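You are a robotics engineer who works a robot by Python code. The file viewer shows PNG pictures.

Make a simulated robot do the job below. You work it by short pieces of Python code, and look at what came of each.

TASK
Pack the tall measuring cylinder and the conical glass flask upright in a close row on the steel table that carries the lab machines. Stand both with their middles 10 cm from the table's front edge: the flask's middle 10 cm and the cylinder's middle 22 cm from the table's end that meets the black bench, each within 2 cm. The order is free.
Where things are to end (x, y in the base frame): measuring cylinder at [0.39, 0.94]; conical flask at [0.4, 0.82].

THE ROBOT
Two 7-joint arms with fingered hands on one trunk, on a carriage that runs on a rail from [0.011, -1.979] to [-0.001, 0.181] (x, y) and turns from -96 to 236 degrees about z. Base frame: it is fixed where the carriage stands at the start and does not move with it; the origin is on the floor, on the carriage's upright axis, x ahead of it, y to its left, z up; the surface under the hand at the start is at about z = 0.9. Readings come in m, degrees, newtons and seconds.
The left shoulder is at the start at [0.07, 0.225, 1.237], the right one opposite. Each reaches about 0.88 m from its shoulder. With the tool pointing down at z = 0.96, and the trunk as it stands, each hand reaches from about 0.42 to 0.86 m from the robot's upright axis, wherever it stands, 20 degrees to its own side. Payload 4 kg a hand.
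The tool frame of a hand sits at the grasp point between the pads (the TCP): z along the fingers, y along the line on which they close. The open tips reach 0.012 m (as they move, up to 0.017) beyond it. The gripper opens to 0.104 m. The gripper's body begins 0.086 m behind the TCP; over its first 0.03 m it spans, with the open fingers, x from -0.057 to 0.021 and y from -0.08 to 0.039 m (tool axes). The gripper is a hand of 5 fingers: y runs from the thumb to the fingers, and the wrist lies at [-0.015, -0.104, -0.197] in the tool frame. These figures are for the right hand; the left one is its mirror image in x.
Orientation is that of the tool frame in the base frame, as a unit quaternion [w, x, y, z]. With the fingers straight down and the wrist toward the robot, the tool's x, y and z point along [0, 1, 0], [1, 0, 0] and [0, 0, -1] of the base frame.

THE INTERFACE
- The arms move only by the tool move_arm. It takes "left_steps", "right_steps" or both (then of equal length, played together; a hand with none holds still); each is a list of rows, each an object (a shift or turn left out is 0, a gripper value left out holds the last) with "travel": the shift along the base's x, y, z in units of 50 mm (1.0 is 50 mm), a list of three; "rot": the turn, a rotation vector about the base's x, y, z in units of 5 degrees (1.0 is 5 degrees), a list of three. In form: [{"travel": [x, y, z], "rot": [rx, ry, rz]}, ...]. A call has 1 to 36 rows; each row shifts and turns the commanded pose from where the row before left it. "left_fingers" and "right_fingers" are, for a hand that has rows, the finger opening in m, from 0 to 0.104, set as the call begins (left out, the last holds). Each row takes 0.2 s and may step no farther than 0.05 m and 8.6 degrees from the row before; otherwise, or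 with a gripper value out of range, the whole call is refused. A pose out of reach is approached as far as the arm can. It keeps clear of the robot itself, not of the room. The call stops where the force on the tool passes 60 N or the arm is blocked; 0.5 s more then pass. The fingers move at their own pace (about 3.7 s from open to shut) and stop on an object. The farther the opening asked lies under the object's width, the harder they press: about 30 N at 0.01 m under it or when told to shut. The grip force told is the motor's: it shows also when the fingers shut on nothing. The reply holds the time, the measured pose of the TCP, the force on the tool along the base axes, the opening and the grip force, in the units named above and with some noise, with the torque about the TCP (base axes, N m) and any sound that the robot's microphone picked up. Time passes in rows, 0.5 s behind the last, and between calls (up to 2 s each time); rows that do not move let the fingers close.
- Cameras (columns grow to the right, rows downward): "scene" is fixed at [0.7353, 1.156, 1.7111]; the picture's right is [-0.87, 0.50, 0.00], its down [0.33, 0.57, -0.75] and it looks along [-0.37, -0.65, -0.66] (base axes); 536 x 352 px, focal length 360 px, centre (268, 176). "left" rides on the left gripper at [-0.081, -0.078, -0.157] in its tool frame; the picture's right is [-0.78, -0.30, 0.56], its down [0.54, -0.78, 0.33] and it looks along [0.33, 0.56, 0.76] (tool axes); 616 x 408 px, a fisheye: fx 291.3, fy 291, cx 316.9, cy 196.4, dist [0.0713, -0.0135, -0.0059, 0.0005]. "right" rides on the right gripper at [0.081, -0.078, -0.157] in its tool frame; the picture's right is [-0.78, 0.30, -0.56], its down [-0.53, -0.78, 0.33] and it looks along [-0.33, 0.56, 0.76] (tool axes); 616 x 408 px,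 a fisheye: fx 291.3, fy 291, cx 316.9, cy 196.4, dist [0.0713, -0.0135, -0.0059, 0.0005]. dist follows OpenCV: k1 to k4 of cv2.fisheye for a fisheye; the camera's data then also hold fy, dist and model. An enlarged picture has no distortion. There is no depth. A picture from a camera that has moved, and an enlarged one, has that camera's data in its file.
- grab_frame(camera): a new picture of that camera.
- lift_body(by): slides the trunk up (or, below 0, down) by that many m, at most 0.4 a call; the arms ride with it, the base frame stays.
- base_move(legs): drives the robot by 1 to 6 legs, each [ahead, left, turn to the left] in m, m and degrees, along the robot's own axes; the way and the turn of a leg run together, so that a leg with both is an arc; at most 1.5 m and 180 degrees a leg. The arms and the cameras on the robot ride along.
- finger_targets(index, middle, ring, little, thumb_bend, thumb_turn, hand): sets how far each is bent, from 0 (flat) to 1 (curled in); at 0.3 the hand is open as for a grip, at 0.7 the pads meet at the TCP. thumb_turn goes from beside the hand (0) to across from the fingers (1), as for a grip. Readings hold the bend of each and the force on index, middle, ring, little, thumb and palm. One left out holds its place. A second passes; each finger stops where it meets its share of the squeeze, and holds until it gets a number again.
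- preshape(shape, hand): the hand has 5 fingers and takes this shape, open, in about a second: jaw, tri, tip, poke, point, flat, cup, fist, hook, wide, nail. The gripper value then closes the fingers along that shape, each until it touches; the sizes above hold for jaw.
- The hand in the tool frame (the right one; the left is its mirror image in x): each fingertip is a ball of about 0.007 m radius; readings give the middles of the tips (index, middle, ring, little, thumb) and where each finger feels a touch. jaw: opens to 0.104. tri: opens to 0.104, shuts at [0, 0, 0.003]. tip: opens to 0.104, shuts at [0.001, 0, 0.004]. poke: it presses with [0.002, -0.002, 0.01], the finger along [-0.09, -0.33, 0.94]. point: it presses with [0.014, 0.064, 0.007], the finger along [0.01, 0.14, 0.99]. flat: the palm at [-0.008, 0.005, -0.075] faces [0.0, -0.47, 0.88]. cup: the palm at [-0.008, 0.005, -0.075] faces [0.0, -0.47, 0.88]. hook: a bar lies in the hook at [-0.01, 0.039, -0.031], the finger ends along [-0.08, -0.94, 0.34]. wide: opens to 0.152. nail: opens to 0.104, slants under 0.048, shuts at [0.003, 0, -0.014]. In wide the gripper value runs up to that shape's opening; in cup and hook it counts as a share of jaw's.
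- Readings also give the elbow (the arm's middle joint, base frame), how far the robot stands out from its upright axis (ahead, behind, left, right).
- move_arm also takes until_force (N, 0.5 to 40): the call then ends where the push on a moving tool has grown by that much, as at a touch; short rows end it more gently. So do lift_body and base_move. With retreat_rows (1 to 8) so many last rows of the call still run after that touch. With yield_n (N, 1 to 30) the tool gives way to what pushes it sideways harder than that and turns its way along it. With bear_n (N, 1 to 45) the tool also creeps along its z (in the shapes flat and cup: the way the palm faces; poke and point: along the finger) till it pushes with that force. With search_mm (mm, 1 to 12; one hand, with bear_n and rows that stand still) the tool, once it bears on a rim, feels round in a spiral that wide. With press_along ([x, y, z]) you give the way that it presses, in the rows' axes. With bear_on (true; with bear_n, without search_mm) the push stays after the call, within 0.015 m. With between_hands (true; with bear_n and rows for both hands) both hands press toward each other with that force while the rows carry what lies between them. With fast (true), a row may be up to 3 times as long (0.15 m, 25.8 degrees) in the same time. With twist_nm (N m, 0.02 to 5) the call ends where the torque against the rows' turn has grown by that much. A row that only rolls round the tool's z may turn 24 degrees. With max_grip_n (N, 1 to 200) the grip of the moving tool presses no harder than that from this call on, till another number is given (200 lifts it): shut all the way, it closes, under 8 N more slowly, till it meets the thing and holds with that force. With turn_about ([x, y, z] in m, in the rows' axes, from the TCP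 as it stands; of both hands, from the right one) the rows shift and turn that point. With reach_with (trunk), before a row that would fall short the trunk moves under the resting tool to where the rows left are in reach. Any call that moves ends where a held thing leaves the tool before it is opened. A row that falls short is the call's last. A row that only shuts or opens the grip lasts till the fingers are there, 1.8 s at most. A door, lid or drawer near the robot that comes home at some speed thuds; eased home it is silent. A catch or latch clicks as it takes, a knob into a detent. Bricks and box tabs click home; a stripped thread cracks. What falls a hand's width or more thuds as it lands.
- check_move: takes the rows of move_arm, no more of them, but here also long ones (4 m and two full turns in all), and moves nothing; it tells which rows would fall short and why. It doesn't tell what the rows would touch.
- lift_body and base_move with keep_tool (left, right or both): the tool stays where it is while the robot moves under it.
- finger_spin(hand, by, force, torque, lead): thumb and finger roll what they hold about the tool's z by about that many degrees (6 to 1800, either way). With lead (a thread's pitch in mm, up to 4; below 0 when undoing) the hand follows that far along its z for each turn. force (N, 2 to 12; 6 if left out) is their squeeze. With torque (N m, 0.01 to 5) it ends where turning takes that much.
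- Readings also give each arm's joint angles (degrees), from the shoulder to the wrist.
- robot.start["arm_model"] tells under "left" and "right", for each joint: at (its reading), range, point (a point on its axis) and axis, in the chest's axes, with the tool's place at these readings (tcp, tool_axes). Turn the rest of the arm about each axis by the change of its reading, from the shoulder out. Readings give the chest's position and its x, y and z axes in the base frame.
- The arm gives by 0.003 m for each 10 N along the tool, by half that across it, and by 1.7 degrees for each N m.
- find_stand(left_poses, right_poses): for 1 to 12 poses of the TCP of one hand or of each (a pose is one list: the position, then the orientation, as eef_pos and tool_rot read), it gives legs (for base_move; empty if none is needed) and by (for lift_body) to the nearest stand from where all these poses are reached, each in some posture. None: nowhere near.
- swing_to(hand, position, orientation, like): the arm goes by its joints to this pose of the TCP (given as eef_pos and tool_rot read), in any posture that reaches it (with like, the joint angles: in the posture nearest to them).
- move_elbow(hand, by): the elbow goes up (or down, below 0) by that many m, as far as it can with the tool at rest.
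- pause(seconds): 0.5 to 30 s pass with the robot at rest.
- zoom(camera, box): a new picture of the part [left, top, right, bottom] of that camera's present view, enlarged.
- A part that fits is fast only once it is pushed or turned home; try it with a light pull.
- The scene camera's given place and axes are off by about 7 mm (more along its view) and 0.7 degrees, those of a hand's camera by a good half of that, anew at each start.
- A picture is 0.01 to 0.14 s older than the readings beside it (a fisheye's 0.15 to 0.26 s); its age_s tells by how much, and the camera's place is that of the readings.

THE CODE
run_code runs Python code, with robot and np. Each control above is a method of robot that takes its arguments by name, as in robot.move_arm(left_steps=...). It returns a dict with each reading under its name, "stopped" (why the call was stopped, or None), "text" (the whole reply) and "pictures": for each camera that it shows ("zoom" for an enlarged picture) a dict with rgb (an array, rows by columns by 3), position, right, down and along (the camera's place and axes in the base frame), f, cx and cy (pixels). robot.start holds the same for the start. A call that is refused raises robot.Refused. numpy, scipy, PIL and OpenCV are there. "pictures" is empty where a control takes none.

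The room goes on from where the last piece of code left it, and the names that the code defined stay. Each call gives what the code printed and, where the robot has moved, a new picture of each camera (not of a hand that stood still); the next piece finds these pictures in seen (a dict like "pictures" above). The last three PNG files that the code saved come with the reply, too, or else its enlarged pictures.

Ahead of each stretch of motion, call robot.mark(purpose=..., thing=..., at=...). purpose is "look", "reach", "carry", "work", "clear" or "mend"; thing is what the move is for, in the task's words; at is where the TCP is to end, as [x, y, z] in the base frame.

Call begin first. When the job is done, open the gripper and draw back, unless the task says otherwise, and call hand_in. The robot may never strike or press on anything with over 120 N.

Request:
begin()

```text
The code runs in /workdir/runs/start0.
time: 0.0
left_eef_pos: [0.394, 0.4502, 1.1497]
left_tool_rot: [0.0, 0.707, 0.707, 0.001]
left_wrist_force: [0.5, 0.4, -0.1]
left_ft_torque: [0.02, 0.01, -0.01]
left_finger_gap: 0.1037
left_gripper_force: 0.1
left_shape: jaw
left_bend: [0.3, 0.3, 0.3, 0.3, 0.3, 0.97]
left_finger forces: [0.1, 0.0, 0.0, 0.1, 0.1, 0.0]
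left_fingertips: [[-0.006, 0.0579, 0.0029], [0.0114, 0.059, 0.0039], [0.0286, 0.0599, 0.0006], [0.0424, 0.0566, -0.0192], [-0.0002, -0.0593, 0.0021]]
left_joint angles: [-2.9, 67.4, 43.7, 124.5, 76.6, -100.8, 18.1]
left_elbow: [0.0788, 0.546, 1.1193]
right_eef_pos: [0.509, 0.0311, 1.248]
right_tool_rot: [-0.001, 0.707, 0.707, 0.0]
right_wrist_force: [-0.2, 0.1, -0.1]
right_ft_torque: [-0.02, 0.0, 0.01]
right_finger_gap: 0.1036
right_gripper_force: 0.1
right_shape: jaw
right_bend: [0.3, 0.3, 0.3, 0.3, 0.3, 0.97]
right_finger forces: [0.0, 0.1, 0.1, 0.1, 0.0, 0.1]
right_fingertips: [[0.0069, 0.0585, 0.0017], [-0.0112, 0.0586, 0.0039], [-0.0286, 0.0588, 0.0], [-0.0434, 0.0561, -0.0188], [-0.0006, -0.0602, 0.0017]]
right_joint angles: [100.2, 11.2, -64.8, 98.7, 65.2, -111.4, 76.8]
right_elbow: [0.3968, -0.2725, 1.3046]
trunk travel left (down, up): [-0.732, 0.208]
robot x, y, heading: [0.0, 0.0013, 0.2]
stands out: [0.584, 0.228, 0.615, 2.2]
chest position: [-0.0002, -0.0002, 1.2367]
chest axes: [[1.0, 0.0, 0.0], [0.0, 1.0, 0.0], [0.0, 0.0, 1.0]]
at 0 s; pictures: scene, right, left
```

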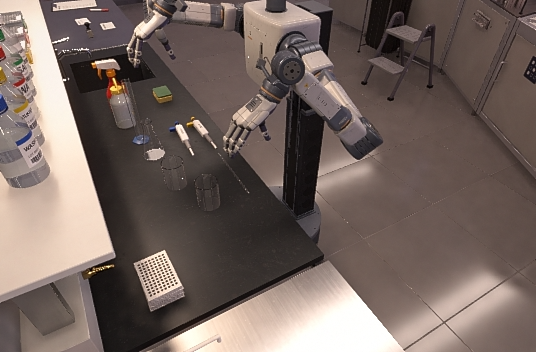

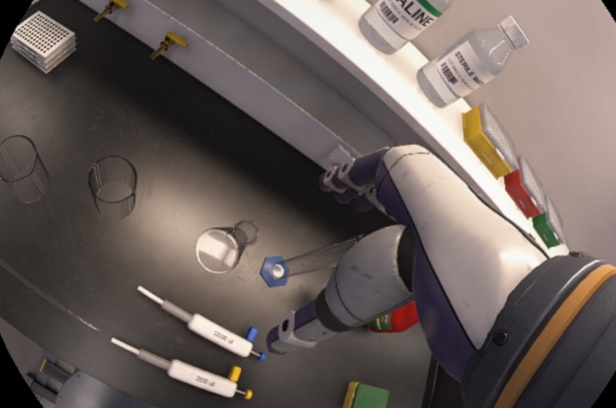

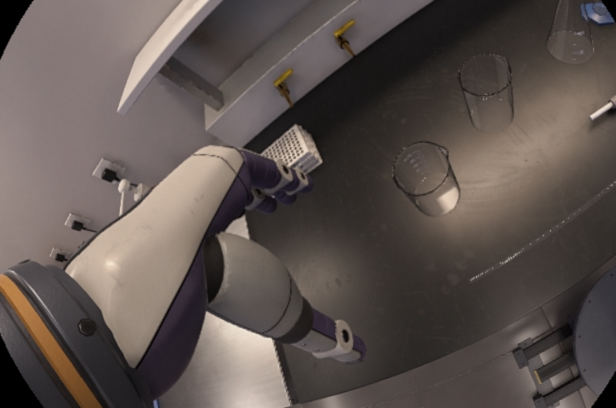

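```python
import numpy as np, cv2, json
from PIL import Image
print(robot.start.keys())
P=robot.start['pictures']
for k,v in P.items():
    print(k,{a:(b if a!='rgb' else b.shape) for a,b in v.items()})
print(robot.start['arm_model'])
z1=robot.zoom(camera='scene',box=[100,60,220,180])
z2=robot.zoom(camera='right',box=[180,190,400,320])
z3=robot.zoom(camera='scene',box=[130,220,430,352])
for z in (z1,z2,z3):
    print({a:(b if a!='rgb' else b.shape) for a,b in z['pictures']['zoom'].items()})
```

```text
dict_keys(['stopped', 'text', 'time', 'left_eef_pos', 'left_tool_rot', 'left_wrist_force', 'left_ft_torque', 'left_finger_gap', 'left_gripper_force', 'left_shape', 'left_bend', 'left_finger forces', 'left_fingertips', 'left_joint angles', 'left_elbow', 'right_eef_pos', 'right_tool_rot', 'right_wrist_force', 'right_ft_torque', 'right_finger_gap', 'right_gripper_force', 'right_shape', 'right_bend', 'right_finger forces', 'right_fingertips', 'right_joint angles', 'right_elbow', 'trunk travel left (down, up)', 'robot x, y, heading', 'stands out', 'chest position', 'chest axes', 'pictures', 'arm_model'])
scene {'position': array([0.7353, 1.156 , 1.7111]), 'right': array([-0.8687,  0.4954,  0.    ]), 'down': array([ 0.326 ,  0.5716, -0.753 ]), 'along': array([-0.373 , -0.6541, -0.658 ]), 'f': 360.4, 'cx': 268.0, 'cy': 176.0, 'age_s': 0.043, 'rgb': (352, 536, 3)}
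right {'position': array([0.4298, 0.1119, 1.4058]), 'right': array([ 0.2965, -0.7757,  0.5572]), 'down': array([-0.7771, -0.5352, -0.3313]), 'along': array([ 0.5551, -0.3347, -0.7614]), 'f': 291.3, 'cx': 316.9, 'cy': 196.4, 'fy': 291.0, 'dist': array([ 0.0713, -0.0135, -0.0059,  0.0005]), 'model': 'fisheye', 'age_s': 0.175, 'rgb': (408, 616, 3)}
left {'position': array([0.316 , 0.3692, 1.3064]), 'right': array([-0.2973, -0.7765, -0.5556]), 'down': array([-0.7769,  0.535 , -0.3318]), 'along': array([ 0.5549,  0.333 , -0.7623]), 'f': 291.3, 'cx': 316.9, 'cy': 196.4, 'fy': 291.0, 'dist': array([ 0.0713, -0.0135, -0.0059,  0.0005]), 'model': 'fisheye', 'age_s': 0.23, 'rgb': (408, 616, 3)}
{'left': {'at': [-2.92, 67.38, 43.72, 124.54, 76.57, -100.85, 18.05], 'range': [[-66.0, 170.0], [-23.0, 147.0], [-147.0, 147.0], [2.0, 144.0], [-164.0, 164.0], [-115.0, 115.0], [-172.0, 172.0]], 'point': [[0.07, 0.155, 0.0], [0.07, 0.225, 0.0], [0.068, 0.3191, -0.0392], [0.0784, 0.5442, -0.1186], [0.1514, 0.5312, -0.0452], [0.289, 0.465, 0.1098], [0.3221, 0.4649, 0.0659]], 'axis': [[0.0, -1.0, 0.0], [0.9987, 0.0, -0.0509], [0.0196, -0.9231, 0.3842], [0.6563, -0.278, -0.7015], [-0.6324, 0.3044, -0.7123], [-0.2479, -0.9507, -0.1862], [-0.6018, 0.0005, 0.7987]], 'slides': [False, False, False, False, False, False, False], 'tcp': [0.3934, 0.4499, -0.0874], 'tool_axes': [[0.0004, 1.0, -0.0003], [1.0, -0.0004, -0.0001], [-0.0001, -0.0003, -1.0]]}, 'right': {'at': [100.19, 11.19, -64.79, 98.7, 65.19, -111.38, 76.84], 'range': [[-66.0, 170.0], [-23.0, 147.0], [-147.0, 147.0], [2.0, 144.0], [-164.0, 164.0], [-115.0, 115.0], [-172.0, 172.0]], 'point': [[0.07, -0.155, 0.0], [0.07, -0.225, 0.0], [0.1685, -0.2448, 0.0177], [0.4002, -0.2732, 0.068], [0.4145, -0.1815, 0.1157], [0.4036, 0.0158, 0.2069], [0.4367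, 0.0158, 0.1629]], 'axis': [[0.0, -1.0, 0.0], [0.177, 0.0, -0.9842], [0.9655, -0.194, 0.1737], [-0.2415, -0.4179, 0.8758], [-0.0498, 0.9067, 0.4189], [0.7783, -0.2276, 0.5852], [0.601, 0.0002, -0.7992]], 'slides': [False, False, False, False, False, False, False], 'tcp': [0.5079, 0.0308, 0.0095], 'tool_axes': [[-0.0001, 1.0, 0.0002], [1.0, 0.0001, -0.001], [-0.001, 0.0002, -1.0]]}}
{'position': array([0.7353, 1.156 , 1.7111]), 'right': array([-0.8687,  0.4954,  0.    ]), 'down': array([ 0.326 ,  0.5716, -0.753 ]), 'along': array([-0.373 , -0.6541, -0.658 ]), 'f': 1057.2, 'cx': 584.8, 'cy': 340.3, 'age_s': 0.043, 'rgb': (352, 536, 3)}
{'position': array([0.4298, 0.1119, 1.4058]), 'right': array([ 0.2965, -0.7757,  0.5572]), 'down': array([-0.7771, -0.5352, -0.3313]), 'along': array([ 0.5551, -0.3347, -0.7614]), 'f': 738.5, 'cx': 389.1, 'cy': 140.3, 'age_s': 0.175, 'rgb': (616, 616, 3)}
{'position': array([0.7353, 1.156 , 1.7111]), 'right': array([-0.8687,  0.4954,  0.    ]), 'down': array([ 0.326 ,  0.5716, -0.753 ]), 'along': array([-0.373 , -0.6541, -0.658 ]), 'f': 643.9, 'cx': 246.6, 'cy': 37.5, 'age_s': 0.043, 'rgb': (352, 536, 3)}
at 0 s; pictures: 002_zoom.png, 003_zoom.png, 004_zoom.png
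```

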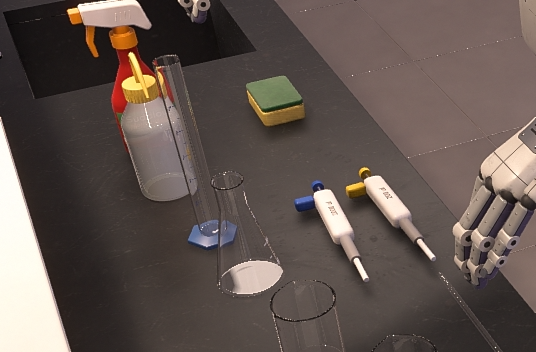

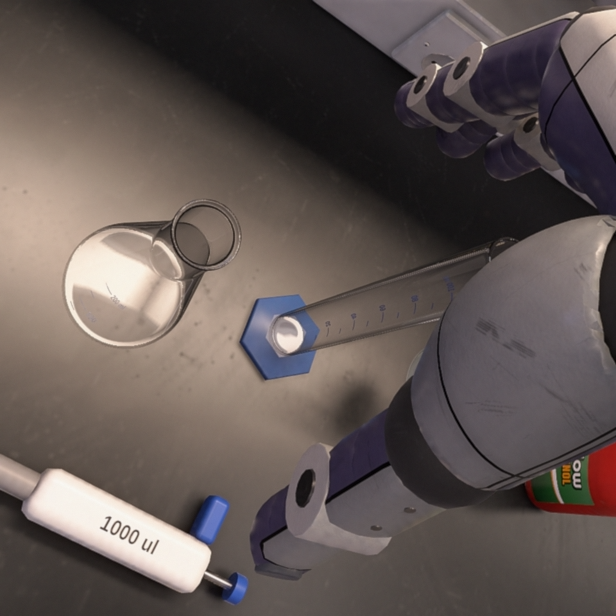

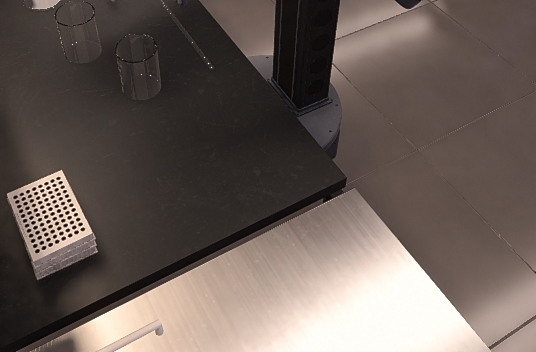

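```python
def ray(c,u,v):
    if c.get('model')=='fisheye':
        K=np.array([[c['f'],0,c['cx']],[0,c['fy'],c['cy']],[0,0,1.]])
        p=cv2.fisheye.undistortPoints(np.array([[[u,v]]],float),K,np.array(c['dist'],float))[0,0]
    else:
        p=np.array([(u-c['cx'])/c['f'],(v-c['cy'])/c['f']])
    d=p[0]*np.array(c['right'])+p[1]*np.array(c['down'])+np.array(c['along'])
    return np.array(c['position']),d/np.linalg.norm(d)
def onz(c,u,v,z):
    o,d=ray(c,u,v); return o+d*(z-o[2])/d[2]
def tri(rs):
    A=np.zeros((3,3));b=np.zeros(3)
    for o,d in rs:
        M=np.eye(3)-np.outer(d,d);A+=M;b+=M@o
    p=np.linalg.solve(A,b)
    return p,[np.linalg.norm(np.cross(p-o,d)) for o,d in rs]
def proj(c,p):
    p=np.atleast_2d(np.array(p,float))-np.array(c['position'])
    q=np.stack([p@np.array(c['right']),p@np.array(c['down']),p@np.array(c['along'])],1)
    if c.get('model')=='fisheye':
        r=np.hypot(q[:,0],q[:,1]);th=np.arctan2(r,q[:,2]);k=c['dist']
        td=th*(1+k[0]*th**2+k[1]*th**4+k[2]*th**6+k[3]*th**8)
        return np.stack([c['cx']+c['f']*td*q[:,0]/r,c['cy']+c['fy']*td*q[:,1]/r],1)
    return np.stack([c['cx']+c['f']*q[:,0]/q[:,2],c['cy']+c['f']*q[:,1]/q[:,2]],1)
np.set_printoptions(precision=4,suppress=True)
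Z1,Z2,Z3=[z['pictures']['zoom'] for z in (z1,z2,z3)]
print('flask base',tri([ray(Z1,250,278),ray(Z2,125,285)]))
print('flask top',tri([ray(Z1,227,180),ray(Z2,206,235)]))
print('cyl base',tri([ray(Z1,212,234),ray(Z2,280,337)]))
print('cyl top',tri([ray(Z1,166,60),ray(Z2,510,270)]))
print('pip button',tri([ray(Z1,318,186),ray(Z2,236,588)]))
for z in (0.9,0.88,0.86):
    print(z,onz(Z3,355,188,z),onz(Z3,490,350,z),onz(Z3,30,351,z))
print('bench',onz(Z3,346,179,.9),onz(Z3,200,0,.9),onz(Z3,0,340,.9))
z4=robot.zoom(camera='left',box=[220,280,350,408])
z5=robot.zoom(camera='scene',box=[290,235,380,295])
z6=robot.zoom(camera='left',box=[480,0,616,136])
```

```text
flask base (array([0.5787, 0.0306, 0.8932]), [np.float64(0.0005928195949922256), np.float64(0.000592819594992241)])
flask top (array([0.5774, 0.0302, 1.0381]), [np.float64(0.0014560865821357293), np.float64(0.001456086582135739)])
cyl base (array([ 0.5962, -0.0867,  0.8949]), [np.float64(0.000415168203094866), np.float64(0.0004151682030948198)])
cyl top (array([ 0.5941, -0.0844,  1.1457]), [np.float64(0.0023752998138989526), np.float64(0.002375299813898749)])
pip button (array([ 0.4388, -0.1213,  0.9001]), [np.float64(0.0016654469364477808), np.float64(0.0016654469364476682)])
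0.9 [0.3044 0.7309 0.9   ] [0.3048 1.0059 0.9   ] [0.797  0.7266 0.9   ]
0.88 [0.2938 0.7204 0.88  ] [0.2942 1.0022 0.88  ] [0.7985 0.716  0.88  ]
0.86 [0.2832 0.7099 0.86  ] [0.2836 0.9985 0.86  ] [0.8    0.7054 0.86  ]
bench [0.3064 0.7108 0.9   ] [0.3006 0.2008 0.9   ] [0.8258 0.6948 0.9   ]
at 0 s; pictures: 005_zoom.png, 006_zoom.png, 007_zoom.png
```

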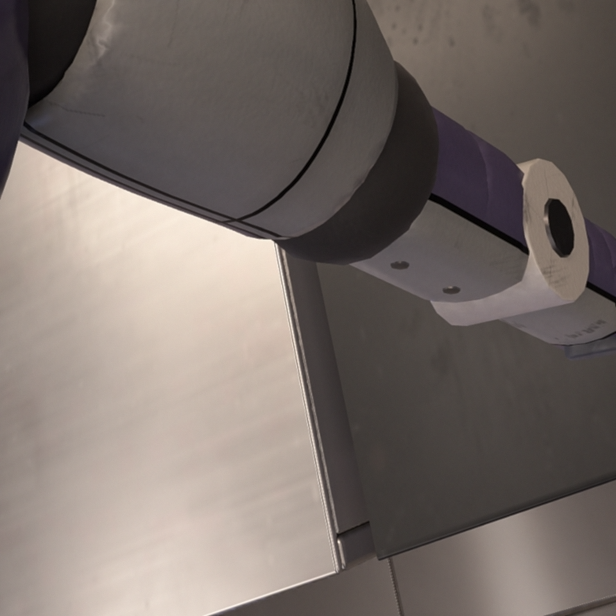

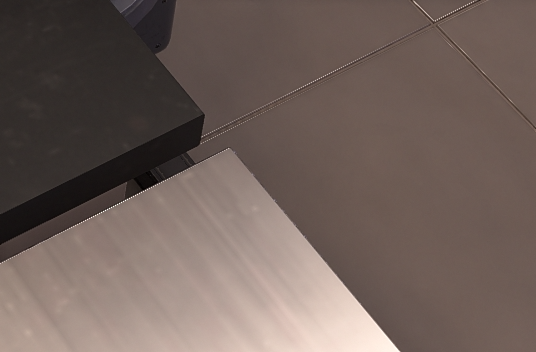

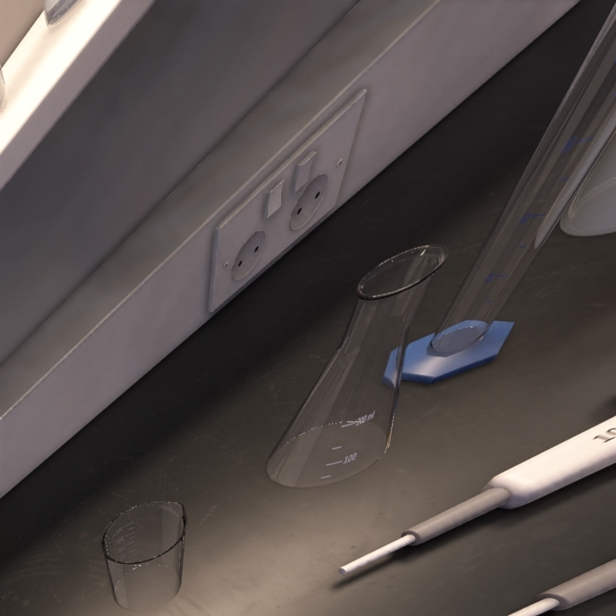

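```python
Z4,Z5,Z6=[z['pictures']['zoom'] for z in (z4,z5,z6)]
print('table corner',tri([ray(Z4,339,571),ray(Z5,230,149)]))
print('bench corner',tri([ray(Z4,378,559),ray(Z5,204,114)]))
print('flask base',tri([ray(Z1,250,278),ray(Z2,125,285),ray(Z6,327,455)]))
print('flask top',tri([ray(Z1,227,180),ray(Z2,206,235),ray(Z6,402,272)]))
print('cyl base',tri([ray(Z1,212,234),ray(Z2,280,337),ray(Z6,450,351)]))
print('flask top LR',tri([ray(Z2,206,235),ray(Z6,402,272)]))
print('flask base LR',tri([ray(Z2,125,285),ray(Z6,327,455)]))
print('cyl base LR',tri([ray(Z2,280,337),ray(Z6,450,351)]))
# sizes
print('flask rim',[onz(Z2,*p,1.038) for p in [(171,235),(241,235),(206,200),(206,271)]])
print('flask base',[onz(Z2,*p,.895) for p in [(63,285),(187,285),(125,223),(125,347)]])
print('hex',[onz(Z2,*p,.9) for p in [(240,341),(257,299),(299,294),(311,372),(266,379)]])
print('cyl top',[onz(Z1,*p,1.1457) for p in [(153,61),(180,59)]])
print('table',[onz(Z4,*p,.88) for p in [(339,571),(275,243),(210,614)]])
z7=robot.zoom(camera='scene',box=[60,40,180,160])
z8=robot.zoom(camera='left',box=[60,100,320,360])
z9=robot.zoom(camera='scene',box=[130,130,250,220])
```

```text
table corner (array([0.2941, 0.7286, 0.8935]), [np.float64(0.006969430352501961), np.float64(0.006969430352501739)])
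bench corner (array([0.2936, 0.7072, 0.8946]), [np.float64(0.006783452479363774), np.float64(0.006783452479363889)])
flask base (array([0.5762, 0.026 , 0.8923]), [np.float64(0.0030870699753534573), np.float64(0.005180930104403789), np.float64(0.007437057240192429)])
flask top (array([0.5757, 0.0278, 1.0399]), [np.float64(0.0036225842511648557), np.float64(0.0032393049671617293), np.float64(0.005552607547806943)])
cyl base (array([ 0.5945, -0.0898,  0.8956]), [np.float64(0.0027109268167274233), np.float64(0.0036152093190478123), np.float64(0.005873875845577704)])
flask top LR (array([0.572 , 0.0303, 1.0473]), [np.float64(0.0032764364280086357), np.float64(0.003276436428008733)])
flask base LR (array([0.5702, 0.0306, 0.9042]), [np.float64(0.005088502207339113), np.float64(0.005088502207339353)])
cyl base LR (array([ 0.5895, -0.0839,  0.9061]), [np.float64(0.0036708842917017918), np.float64(0.0036708842917018737)])
flask rim [array([0.5695, 0.0457, 1.038 ]), array([0.5889, 0.0124, 1.038 ]), array([0.5961, 0.0382, 1.038 ]), array([0.5619, 0.0209, 1.038 ])]
flask base [array([0.5593, 0.0657, 0.895 ]), array([ 0.5977, -0.0067,  0.895 ]), array([0.6151, 0.0519, 0.895 ]), array([0.5421, 0.0115, 0.895 ])]
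hex [array([ 0.5788, -0.0579,  0.9   ]), array([ 0.6116, -0.0568,  0.9   ]), array([ 0.6309, -0.086 ,  0.9   ]), array([ 0.583 , -0.1183,  0.9   ]), array([ 0.5637, -0.0872,  0.9   ])]
cyl top [array([ 0.6068, -0.0848,  1.1457]), array([ 0.5782, -0.0744,  1.1457])]
table [array([0.2868, 0.7445, 0.88  ]), array([0.4144, 0.7451, 0.88  ]), array([0.2872, 0.8209, 0.88  ])]
at 0 s; pictures: 008_zoom.png, 009_zoom.png, 010_zoom.png
```

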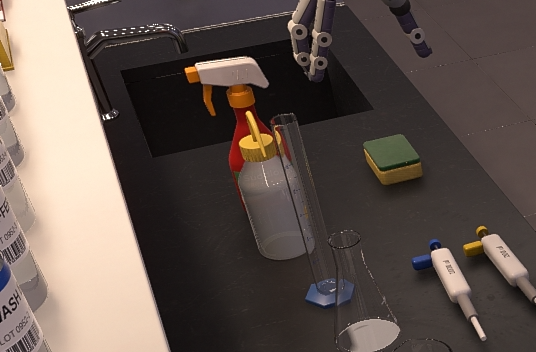

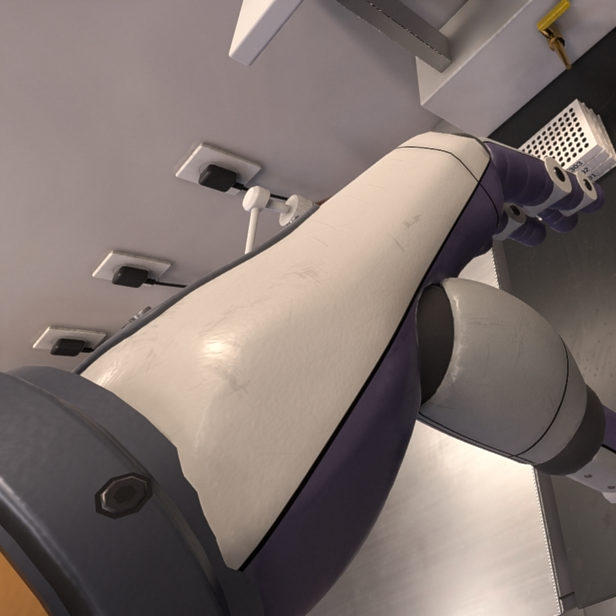

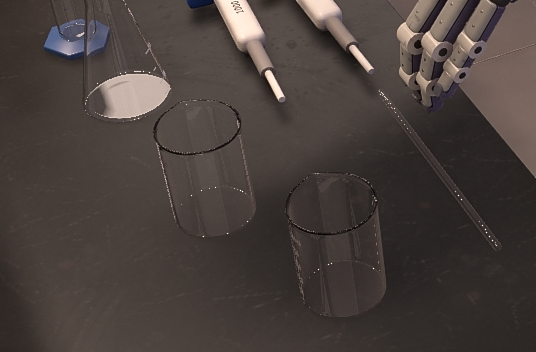

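```python
def zm(cam,box):
    return robot.zoom(camera=cam,box=box)['pictures']['zoom']
A1=zm('right',[70,140,270,360])
A2=zm('left',[380,30,540,230])
A3=zm('right',[0,0,200,220])
```

```text
at 0 s; pictures: 011_zoom.png, 012_zoom.png, 013_zoom.png
```

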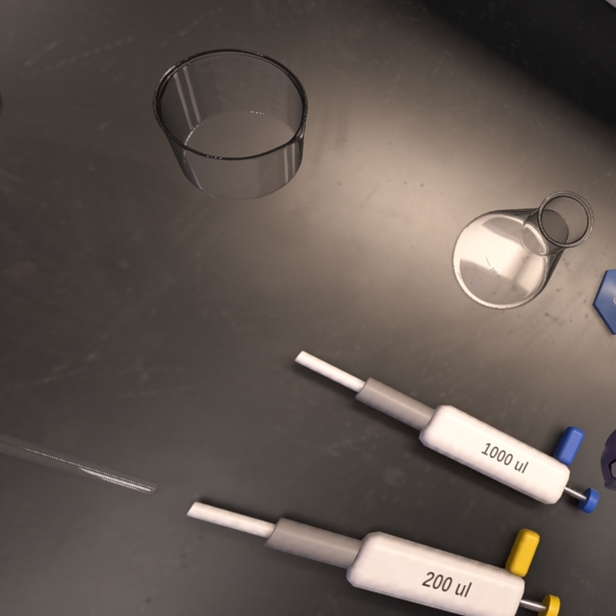

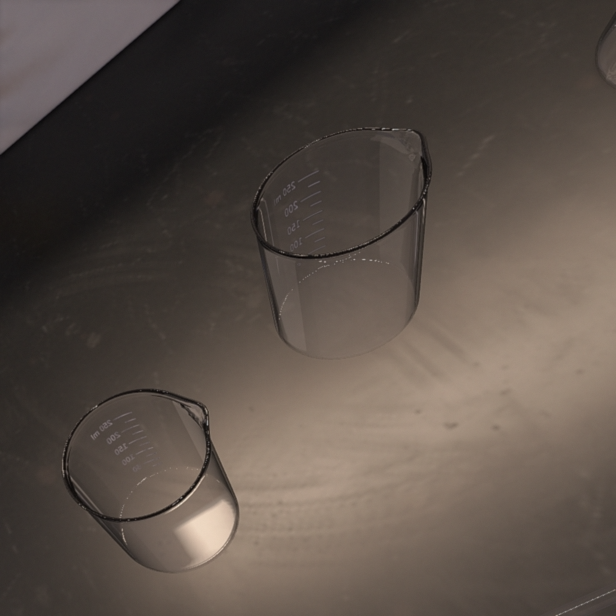

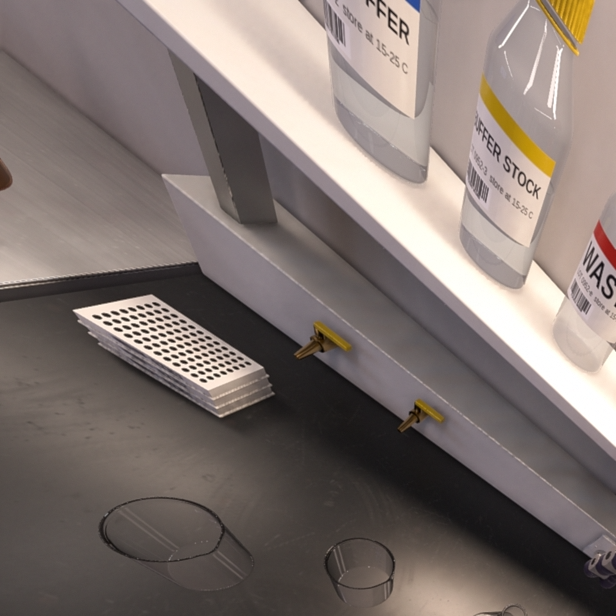

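```python
B1=zm('scene',[110,112,200,172])
B2=zm('scene',[85,60,175,120])
B3=zm('scene',[110,240,260,352])
```

```text
at 0 s; pictures: 014_zoom.png, 015_zoom.png, 016_zoom.png
```

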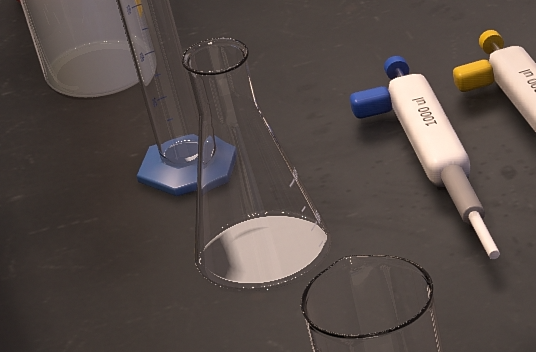

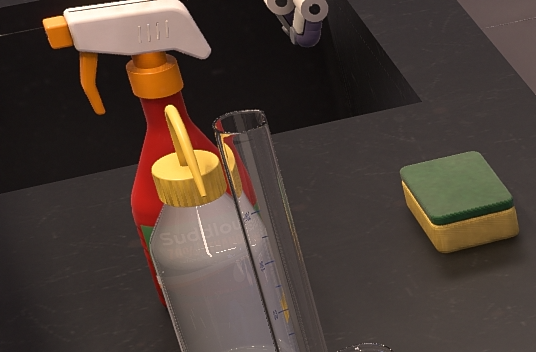

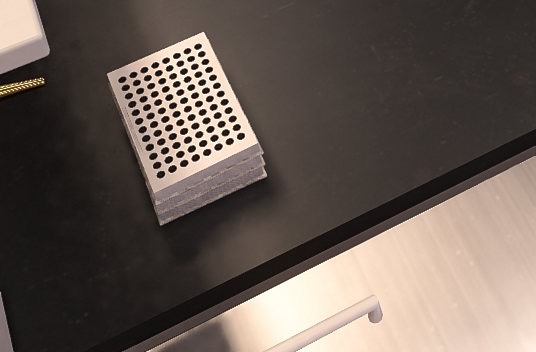

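```python
Z7,Z8,Z9=[z['pictures']['zoom'] for z in (z7,z8,z9)]
for z in (0.9,1.0,1.1,1.2,1.3):
    print(z,onz(B3,372,302,z),onz(B3,280,350,z),proj(Z8,onz(B3,372,302,z)),proj(Z8,onz(B3,280,350,z)))
print('shelf corner',tri([ray(P['scene'],115,254),ray(Z8,252,28)]))
print('wash bottle',onz(B1,100,68,.9),[onz(B2,170,107,z) for z in (1.1,1.13,1.16)])
print('spray',[onz(B2,150,10,z) for z in (1.1,1.13,1.16)])
print('beaker1',tri([ray(A1,230,104),ray(A2,342,192),ray(B1,368,296)]))
print('beaker2',tri([ray(A3,162,529),ray(A2,138,455),ray(Z9,332,203)]))
C1=zm('left',[250,105,340,195])
C2=zm('right',[0,0,90,90])
C3=zm('left',[70,150,170,250])
```

```text
0.9 [0.6471 0.7728 0.9   ] [0.7167 0.7721 0.9   ] [[470.8366 287.8482]] [[464.6605 245.3324]]
1.0 [0.658  0.8201 1.    ] [0.719  0.8194 1.    ] [[379.1701 281.082 ]] [[378.3036 240.5482]]
1.1 [0.6689 0.8673 1.1   ] [0.7213 0.8668 1.1   ] [[268.2641 272.8956]] [[273.2871 234.7304]]
1.2 [0.6797 0.9146 1.2   ] [0.7236 0.9141 1.2   ] [[131.3514 262.7896]] [[142.8306 227.5031]]
1.3 [0.6906 0.9618 1.3   ] [0.7259 0.9614 1.3   ] [[-41.9306 249.9991]] [[-23.5839 218.2838]]
shelf corner (array([0.784 , 0.6858, 1.2084]), [np.float64(0.01435394923945125), np.float64(0.014353949239451632)])
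wash bottle [ 0.6184 -0.2221  0.9   ] [array([ 0.6161, -0.2201,  1.1   ]), array([ 0.6219, -0.1526,  1.13  ]), array([ 0.6278, -0.085 ,  1.16  ])]
spray [array([ 0.5964, -0.3786,  1.1   ]), array([ 0.6032, -0.3033,  1.13  ]), array([ 0.6101, -0.2279,  1.16  ])]
beaker1 (array([0.5564, 0.2258, 0.9884]), [np.float64(0.004003133960522203), np.float64(0.005375493571223091), np.float64(0.002708049321071851)])
beaker2 (array([0.4961, 0.3678, 0.9873]), [np.float64(0.0037589370441092292), np.float64(0.004133563307343331), np.float64(0.002589200743367746)])
at 0 s; pictures: 017_zoom.png, 018_zoom.png, 019_zoom.png
```

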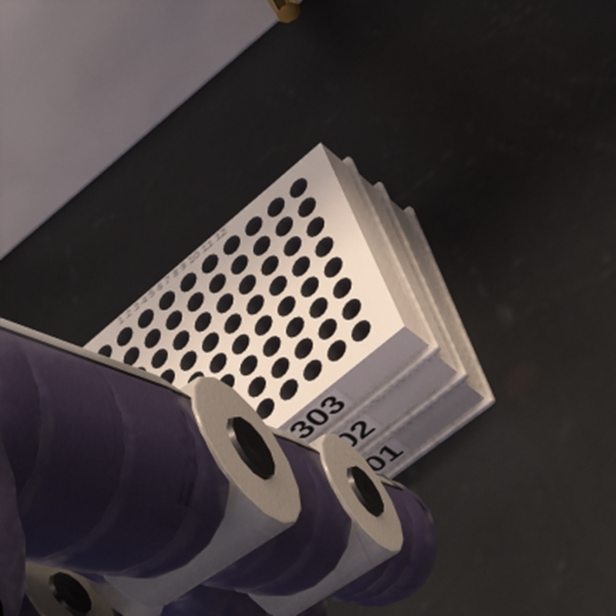

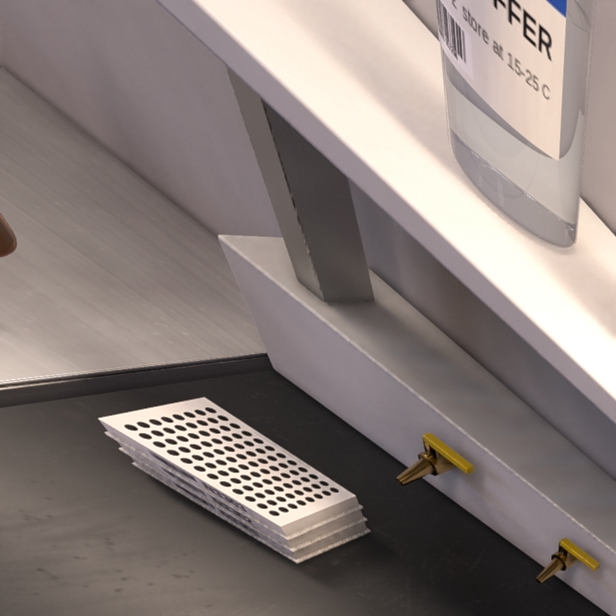

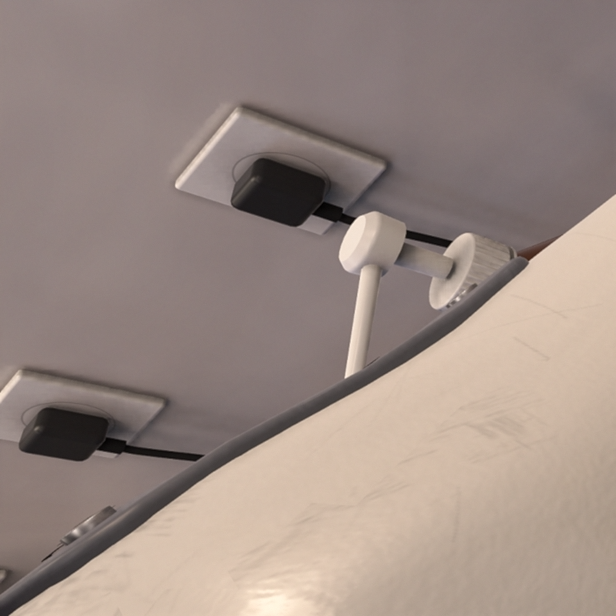

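```python
from scipy.optimize import least_squares
from scipy.spatial.transform import Rotation as Rot
def corr(c,d):
    R=np.stack([c['right'],c['down'],c['along']],1)
    R2=R@Rot.from_rotvec(d[3:6]).as_matrix()
    e=dict(c);e['position']=np.array(c['position'])+R@d[:3];e['right'],e['down'],e['along']=R2.T
    return e
obs={
'pl1':[('s',B3,205,33),('l',C1,404,329),('r',C2,281,528)],
'pl2':[('s',B3,108,73),('l',C1,321,143),('r',C2,355,496)],
'pl3':[('s',B3,258,143),('r',C2,99,418)],
'pl4':[('s',B3,154,192),('r',C2,204,398)],
'plb':[('l',C1,494,403),('r',C2,298,562)],
'pip1':[('s',B1,495,256),('r',A1,299,357),('l',Z6,341,571)],
'pip2':[('s',Z9,371,71),('r',A1,191,509)],
'but':[('s',B1,396,66),('r',Z2,236,588)],
'frim':[('s',B1,215,56),('r',Z2,206,235),('l',Z6,402,272)],
'b1':[('r',A1,230,104),('l',A2,340,192),('s',B1,368,296)],
'b2':[('r',A3,162,529),('l',A2,138,455),('s',Z9,332,203)],
'tc':[('l',Z4,339,571),('s',Z5,230,149)],
'bc':[('l',Z4,378,559),('s',Z5,204,114)],
'cb':[('s',B1,187,150),('r',Z2,287,334),('l',Z6,459,338)],
}
def BA(obs,zb=0.9,sz=0.004):
    names=list(obs);ci={'s':0,'l':1,'r':2}
    x0=np.concatenate([np.zeros(18)]+[tri([ray(c,u,v) for k,c,u,v in obs[n]])[0] for n in names])
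    sig=np.array([.004,.004,.007]+[np.radians(.42)]*3+([.0025,.0025,.004]+[np.radians(.25)]*3)*2)
    def res(x):
        r=[x[:18]/sig]
        for i,n in enumerate(names):
            p=x[18+3*i:21+3*i]
            for k,c,u,v in obs[n]:
                o,d=ray(corr(c,x[6*ci[k]:6*ci[k]+6]),u,v)
                q=(p-o);r.append(np.cross(q/np.linalg.norm(q),d)/(0.0008 if k=='s' else 0.002))
            if n in('bc','plb'): r.append([(p[2]-zb)/sz])
        return np.concatenate(r)
    s=least_squares(res,x0)
    cov=np.linalg.inv(s.jac.T@s.jac);sd=np.sqrt(np.diag(cov))
    D={k:s.x[6*i:6*i+6] for k,i in ci.items()}
    print('cost',s.cost)
    for k in D: print(k,D[k][:3],np.degrees(D[k][3:]))
    pts={n:s.x[18+3*i:21+3*i] for i,n in enumerate(names)}
    for i,n in enumerate(names): print(n,pts[n],sd[18+3*i:21+3*i])
    return D,pts
D,pts=BA(obs)
o,d=ray(corr(B2,D['s']),240,121)
print('cyl top',tri([(o,d),(pts['cb'],np.array([0,0,1.]))]))
print('cyl rim',[onz(corr(B2,D['s']),u,v,1.148) for u,v in [(213,124),(267,118)]])
print('flask base',onz(corr(Z2,D['r']),125,285,.902))
def Rdown(th):
    t=np.radians(th);y=np.array([np.cos(t),np.sin(t),0]);z=np.array([0,0,-1.]);return np.stack([np.cross(y,z),y,z],1)
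def q_of(R):
    q=Rot.from_matrix(R).as_quat();return [q[3],q[0],q[1],q[2]]
def R_of(q): return Rot.from_quat([q[1],q[2],q[3],q[0]]).as_matrix()
def pose(p,th): return [float(a) for a in list(p)+q_of(Rdown(th))]
for th in (45,60,75,90):
    print(th,robot.find_stand(right_poses=[pose([.395,.94,1.125],th),pose([.395,.94,1.25],th)]))
print(robot.find_stand(left_poses=[pose([.576,.03,1.025],0)]))
print(robot.find_stand(left_poses=[pose([.576,.03,1.025],-20),pose([.594,-.086,1.125],-20),pose([.395,.94,1.125],50),pose([.395,.82,1.025],50)]))
```

```text
cost 9.437428526959366
s [ 0.0036 -0.0019 -0.0009] [ 0.3939 -0.0243 -0.21  ]
l [-0.0015 -0.0019  0.0058] [ 0.165   0.1496 -0.054 ]
r [ 0.0002  0.0022 -0.0004] [-0.0679 -0.1566  0.1174]
pl1 [0.6752 0.5096 0.9433] [0.0028 0.0026 0.0026]
pl2 [0.7557 0.5114 0.9447] [0.003  0.0027 0.0027]
pl3 [0.6716 0.6318 0.9437] [0.0028 0.003  0.0029]
pl4 [0.7521 0.6337 0.9438] [0.003  0.0031 0.0029]
plb [0.6744 0.5106 0.8991] [0.0034 0.0029 0.0031]
pip1 [0.4526 0.119  0.9127] [0.0025 0.0025 0.0035]
pip2 [0.3629 0.1191 0.9143] [0.0026 0.0025 0.0037]
but [ 0.4367 -0.113   0.9176] [0.0028 0.0041 0.0049]
frim [0.5727 0.0312 1.0464] [0.0027 0.0026 0.0031]
b1 [0.553  0.227  0.9962] [0.0025 0.0022 0.0028]
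b2 [0.493  0.3662 0.995 ] [0.0024 0.0022 0.0025]
tc [0.2947 0.724  0.8999] [0.0028 0.0032 0.0028]
bc [0.2942 0.7028 0.9013] [0.0028 0.0032 0.0026]
cb [ 0.5892 -0.0817  0.9178] [0.003  0.0035 0.0042]
cyl top (array([ 0.5896, -0.0818,  1.1536]), [np.float64(0.00040180910282830635), np.float64(0.0004018091028282654)])
cyl rim [array([ 0.6034, -0.0981,  1.148 ]), array([ 0.5738, -0.0905,  1.148 ])]
flask base [0.5726 0.0324 0.902 ]
45 {'stopped': None, 'text': 'legs: [[-0.001, 0.1813, 0.0], [0.0, 0.0, 90.0]]\nby: 0.1', 'legs': [[-0.001, 0.1813, 0.0], [0.0, 0.0, 90.0]], 'by': 0.1, 'pictures': {}}
60 {'stopped': None, 'text': 'legs: [[-0.001, 0.1813, 0.0], [0.0, 0.0, 90.0]]\nby: 0.1', 'legs': [[-0.001, 0.1813, 0.0], [0.0, 0.0, 90.0]], 'by': 0.1, 'pictures': {}}
75 {'stopped': None, 'text': 'legs: [[-0.001, 0.1813, 0.0], [0.0, 0.0, 90.0]]\nby: 0.1', 'legs': [[-0.001, 0.1813, 0.0], [0.0, 0.0, 90.0]], 'by': 0.1, 'pictures': {}}
90 {'stopped': None, 'text': 'legs: [[-0.001, 0.1813, 0.0], [0.0, 0.0, 90.0]]\nby: 0.1', 'legs': [[-0.001, 0.1813, 0.0], [0.0, 0.0, 90.0]], 'by': 0.1, 'pictures': {}}
{'stopped': None, 'text': 'legs: []\nby: 0.1', 'legs': [], 'by': 0.1, 'pictures': {}}
{'stopped': None, 'text': 'legs: [[-0.0008, 0.15, 0.0], [0.0, 0.0, -15.0]]\nby: 0.1', 'legs': [[-0.0008, 0.15, 0.0], [0.0, 0.0, -15.0]], 'by': 0.1, 'pictures': {}}
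at 0 s; pictures: scene
```

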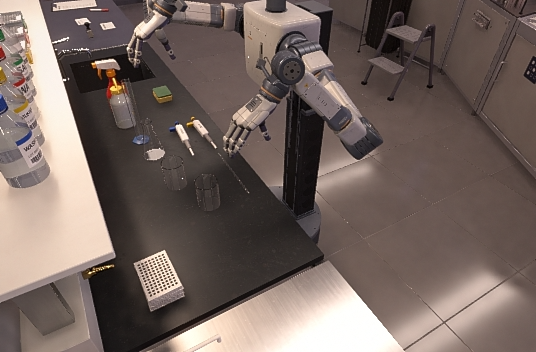

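```python
from scipy.interpolate import PchipInterpolator
last=robot.start
def show(r,hands=('left','right')):
    global last
    last=r
    print('t',r['time'],'stopped',r['stopped'],'base',r.get('robot x, y, heading'),'chest',r.get('chest position'))
    for h in hands:
        for k in ('eef_pos','tool_rot','wrist_force','ft_torque','finger_gap','gripper_force','finger forces','fingertips','joint angles','elbow'):
            print(' ',h,k,r.get(h+'_'+k))
    for k in r:
        if k not in robot.start: print(' ',k,r[k])
def rows(hand,way,Rend=None,n=None,v=0.25,start=None,R0=None):
    p0=np.array(last[hand+'_eef_pos'] if start is None else start,float)
    R0=R_of(last[hand+'_tool_rot']) if R0 is None else R0
    W=np.array([p0]+[np.array(w,float) for w in way])
    s=np.concatenate([[0],np.cumsum(np.linalg.norm(np.diff(W,axis=0),axis=1)+1e-9)])
    f=PchipInterpolator(s/s[-1],W)
    rv=np.zeros(3) if Rend is None else Rot.from_matrix(Rend@R0.T).as_rotvec(degrees=True)
    if n is None: n=int(max(3,np.ceil(1.5*s[-1]/(v*.2)),np.ceil(1.5*np.linalg.norm(rv)/7)))
    t=np.linspace(0,1,n+1);u=t*t*(3-2*t);Q=f(u)
    return [{'travel':((Q[i+1]-Q[i])/.05).tolist(),'rot':(rv*(u[i+1]-u[i])/5).tolist()} for i in range(n)]
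still=lambda n:[{'travel':[0,0,0]} for _ in range(n)]
CYL=np.array([.5895,-.082]);FL=np.array([.5727,.0315])
rs=rows('right',[[.575,-.06,1.222],[CYL[0],CYL[1]+.002,1.18]],Rdown(0),v=.18)
print(robot.check_move(right_steps=rs+[{'travel':[0,0,-1.15]}])['text'])
robot.mark(purpose='reach',thing='measuring cylinder',at=[.5895,-.080,1.125])
show(robot.preshape(shape='tri',hand='right'),['right'])
r=robot.move_arm(right_steps=rs,right_fingers=.07);show(r,['right'])
```

```text
every row is in reach
right fingertips at the last pose, as now bent (base frame): [[0.646, -0.074, 1.118], [0.647, -0.091, 1.117], [0.647, -0.108, 1.121], [0.645, -0.123, 1.14], [0.529, -0.08, 1.119]]
t 0.9 stopped None base [0.0, 0.0013, 0.2] chest [-0.0002, -0.0002, 1.2367]
  right eef_pos [0.509, 0.0311, 1.248]
  right tool_rot [-0.001, 0.707, 0.707, 0.0]
  right wrist_force [0.0, -0.5, -0.6]
  right ft_torque [0.02, 0.01, -0.03]
  right finger_gap 0.1025
  right gripper_force 0.0
  right finger forces [0.0, 0.0, 0.1, 0.0, 0.0, 0.0]
  right fingertips [[0.0086, 0.0577, 0.0034], [-0.009, 0.0592, 0.0039], [-0.0251, -0.0083, -0.0509], [-0.036, -0.0099, -0.0551], [-0.0006, -0.0602, 0.0017]]
  right joint angles [100.2, 11.2, -64.8, 98.7, 65.2, -111.4, 76.9]
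  right elbow [0.3968, -0.2725, 1.3046]
t 2.8 stopped None base [0.0, 0.0013, 0.2] chest [-0.0007, -0.0007, 1.2366]
  right eef_pos [0.5891, -0.0815, 1.1803]
  right tool_rot [-0.001, 0.707, 0.707, 0.0]
  right wrist_force [0.7, 0.7, -1.0]
  right ft_torque [0.0, -0.02, 0.01]
  right finger_gap 0.07
  right gripper_force 0.0
  right finger forces [0.0, 0.1, 0.0, 0.1, 0.0, 0.0]
  right fingertips [[0.009, 0.0417, 0.0034], [-0.0092, 0.0418, 0.0043], [-0.0257, -0.0065, -0.0548], [-0.0375, -0.0075, -0.0626], [-0.0002, -0.0419, 0.0032]]
  right joint angles [98.7, 30.5, -76.9, 99.7, 65.9, -92.0, 66.0]
  right elbow [0.3707, -0.3802, 1.2837]
  right joints allow a turn about the tool's z of [120.0, -140.0]
at 3 s; pictures: scene, right
```

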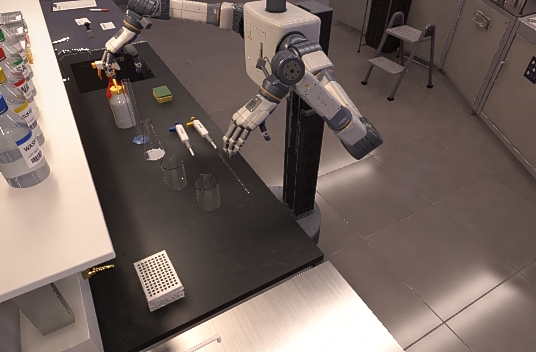

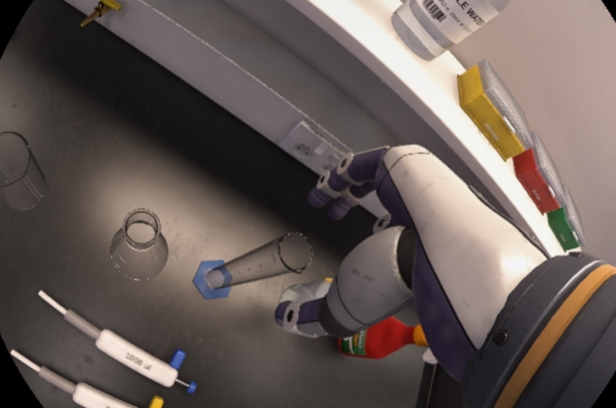

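```python
E1=zm('right',[180,190,340,350])
E2=zm('right',[30,190,210,400])
E3=zm('scene',[85,45,175,105])
def circ(c,r,z,n=40):
    a=np.linspace(0,2*np.pi,n,endpoint=False);return np.stack([c[0]+r*np.cos(a),c[1]+r*np.sin(a),np.full(n,z)],1)
def over(c,k,P3,name):
    im=np.ascontiguousarray(c['rgb']).copy()
    for p in proj(corr(c,D[k]),np.vstack(P3)):
        if abs(p).max()<5000: cv2.circle(im,(int(round(p[0])),int(round(p[1]))),1,(0,255,0),-1)
    Image.fromarray(im).save(name)
def tips(h): return np.array(last[h+'_eef_pos'])+np.array(last[h+'_fingertips'])@R_of(last[h+'_tool_rot']).T
G=[circ(CYL,.0152,1.1536,16),circ(FL,.0185,1.0464,16),circ(FL,.041,.902,16),circ(CYL,.036,.905,16),tips('right')]
over(E1,'r',G,'e1.png');over(E2,'r',G,'e2.png');over(E3,'s',G,'e3.png')
```

```text
at 3 s; pictures: e1.png, e2.png, e3.png
```

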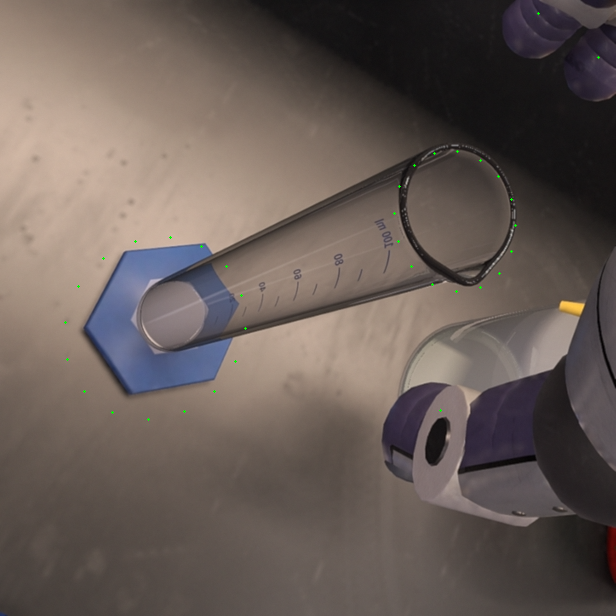

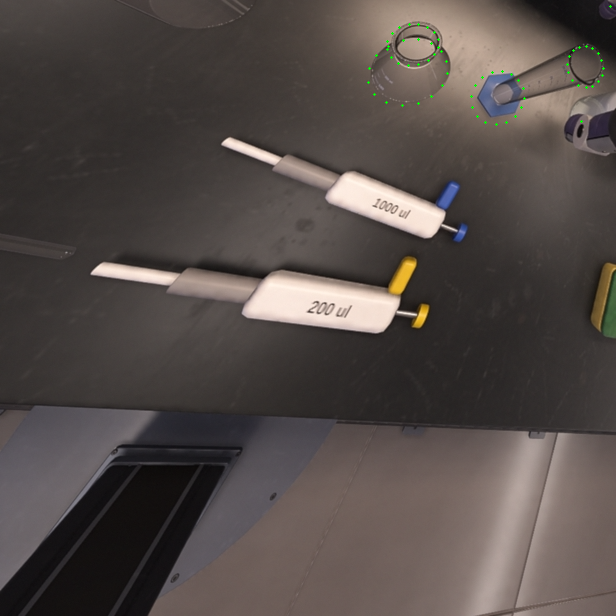

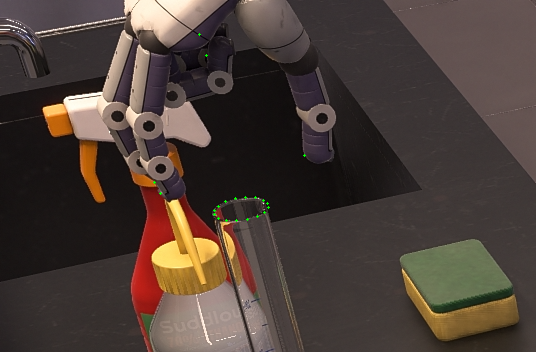

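```python
E4=zm('right',[95,195,185,285])
E5=zm('scene',[210,110,300,170])
E6=zm('right',[260,140,400,350])
print({k:v for k,v in E1.items() if k!='rgb'});print({k:v for k,v in E4.items() if k!='rgb'});print({k:v for k,v in seen['right'].items() if k!='rgb'})
over(E4,'r',G,'e1.png');over(E5,'s',[tips('left')],'e2.png');over(E6,'r',G,'e3.png')
```

```text
{'position': array([ 0.5126, -0.0001,  1.3387]), 'right': array([ 0.2983, -0.7756,  0.5564]), 'down': array([-0.7769, -0.5359, -0.3307]), 'along': array([ 0.5546, -0.3335, -0.7624]), 'f': 970.3, 'cx': 530.4, 'cy': 22.3, 'age_s': 0.187}
{'position': array([ 0.5126, -0.0001,  1.3387]), 'right': array([ 0.2983, -0.7756,  0.5564]), 'down': array([-0.7769, -0.5359, -0.3307]), 'along': array([ 0.5546, -0.3335, -0.7624]), 'f': 1342.6, 'cx': 1258.8, 'cy': 60.1, 'age_s': 0.187}
{'position': array([ 0.5126, -0.0001,  1.3387]), 'right': array([ 0.2983, -0.7756,  0.5564]), 'down': array([-0.7769, -0.5359, -0.3307]), 'along': array([ 0.5546, -0.3335, -0.7624]), 'f': 291.3, 'cx': 316.9, 'cy': 196.4, 'fy': 291.0, 'dist': array([ 0.0713, -0.0135, -0.0059,  0.0005]), 'model': 'fisheye', 'age_s': 0.187}
at 3 s; pictures: e1.png, e2.png, e3.png
```

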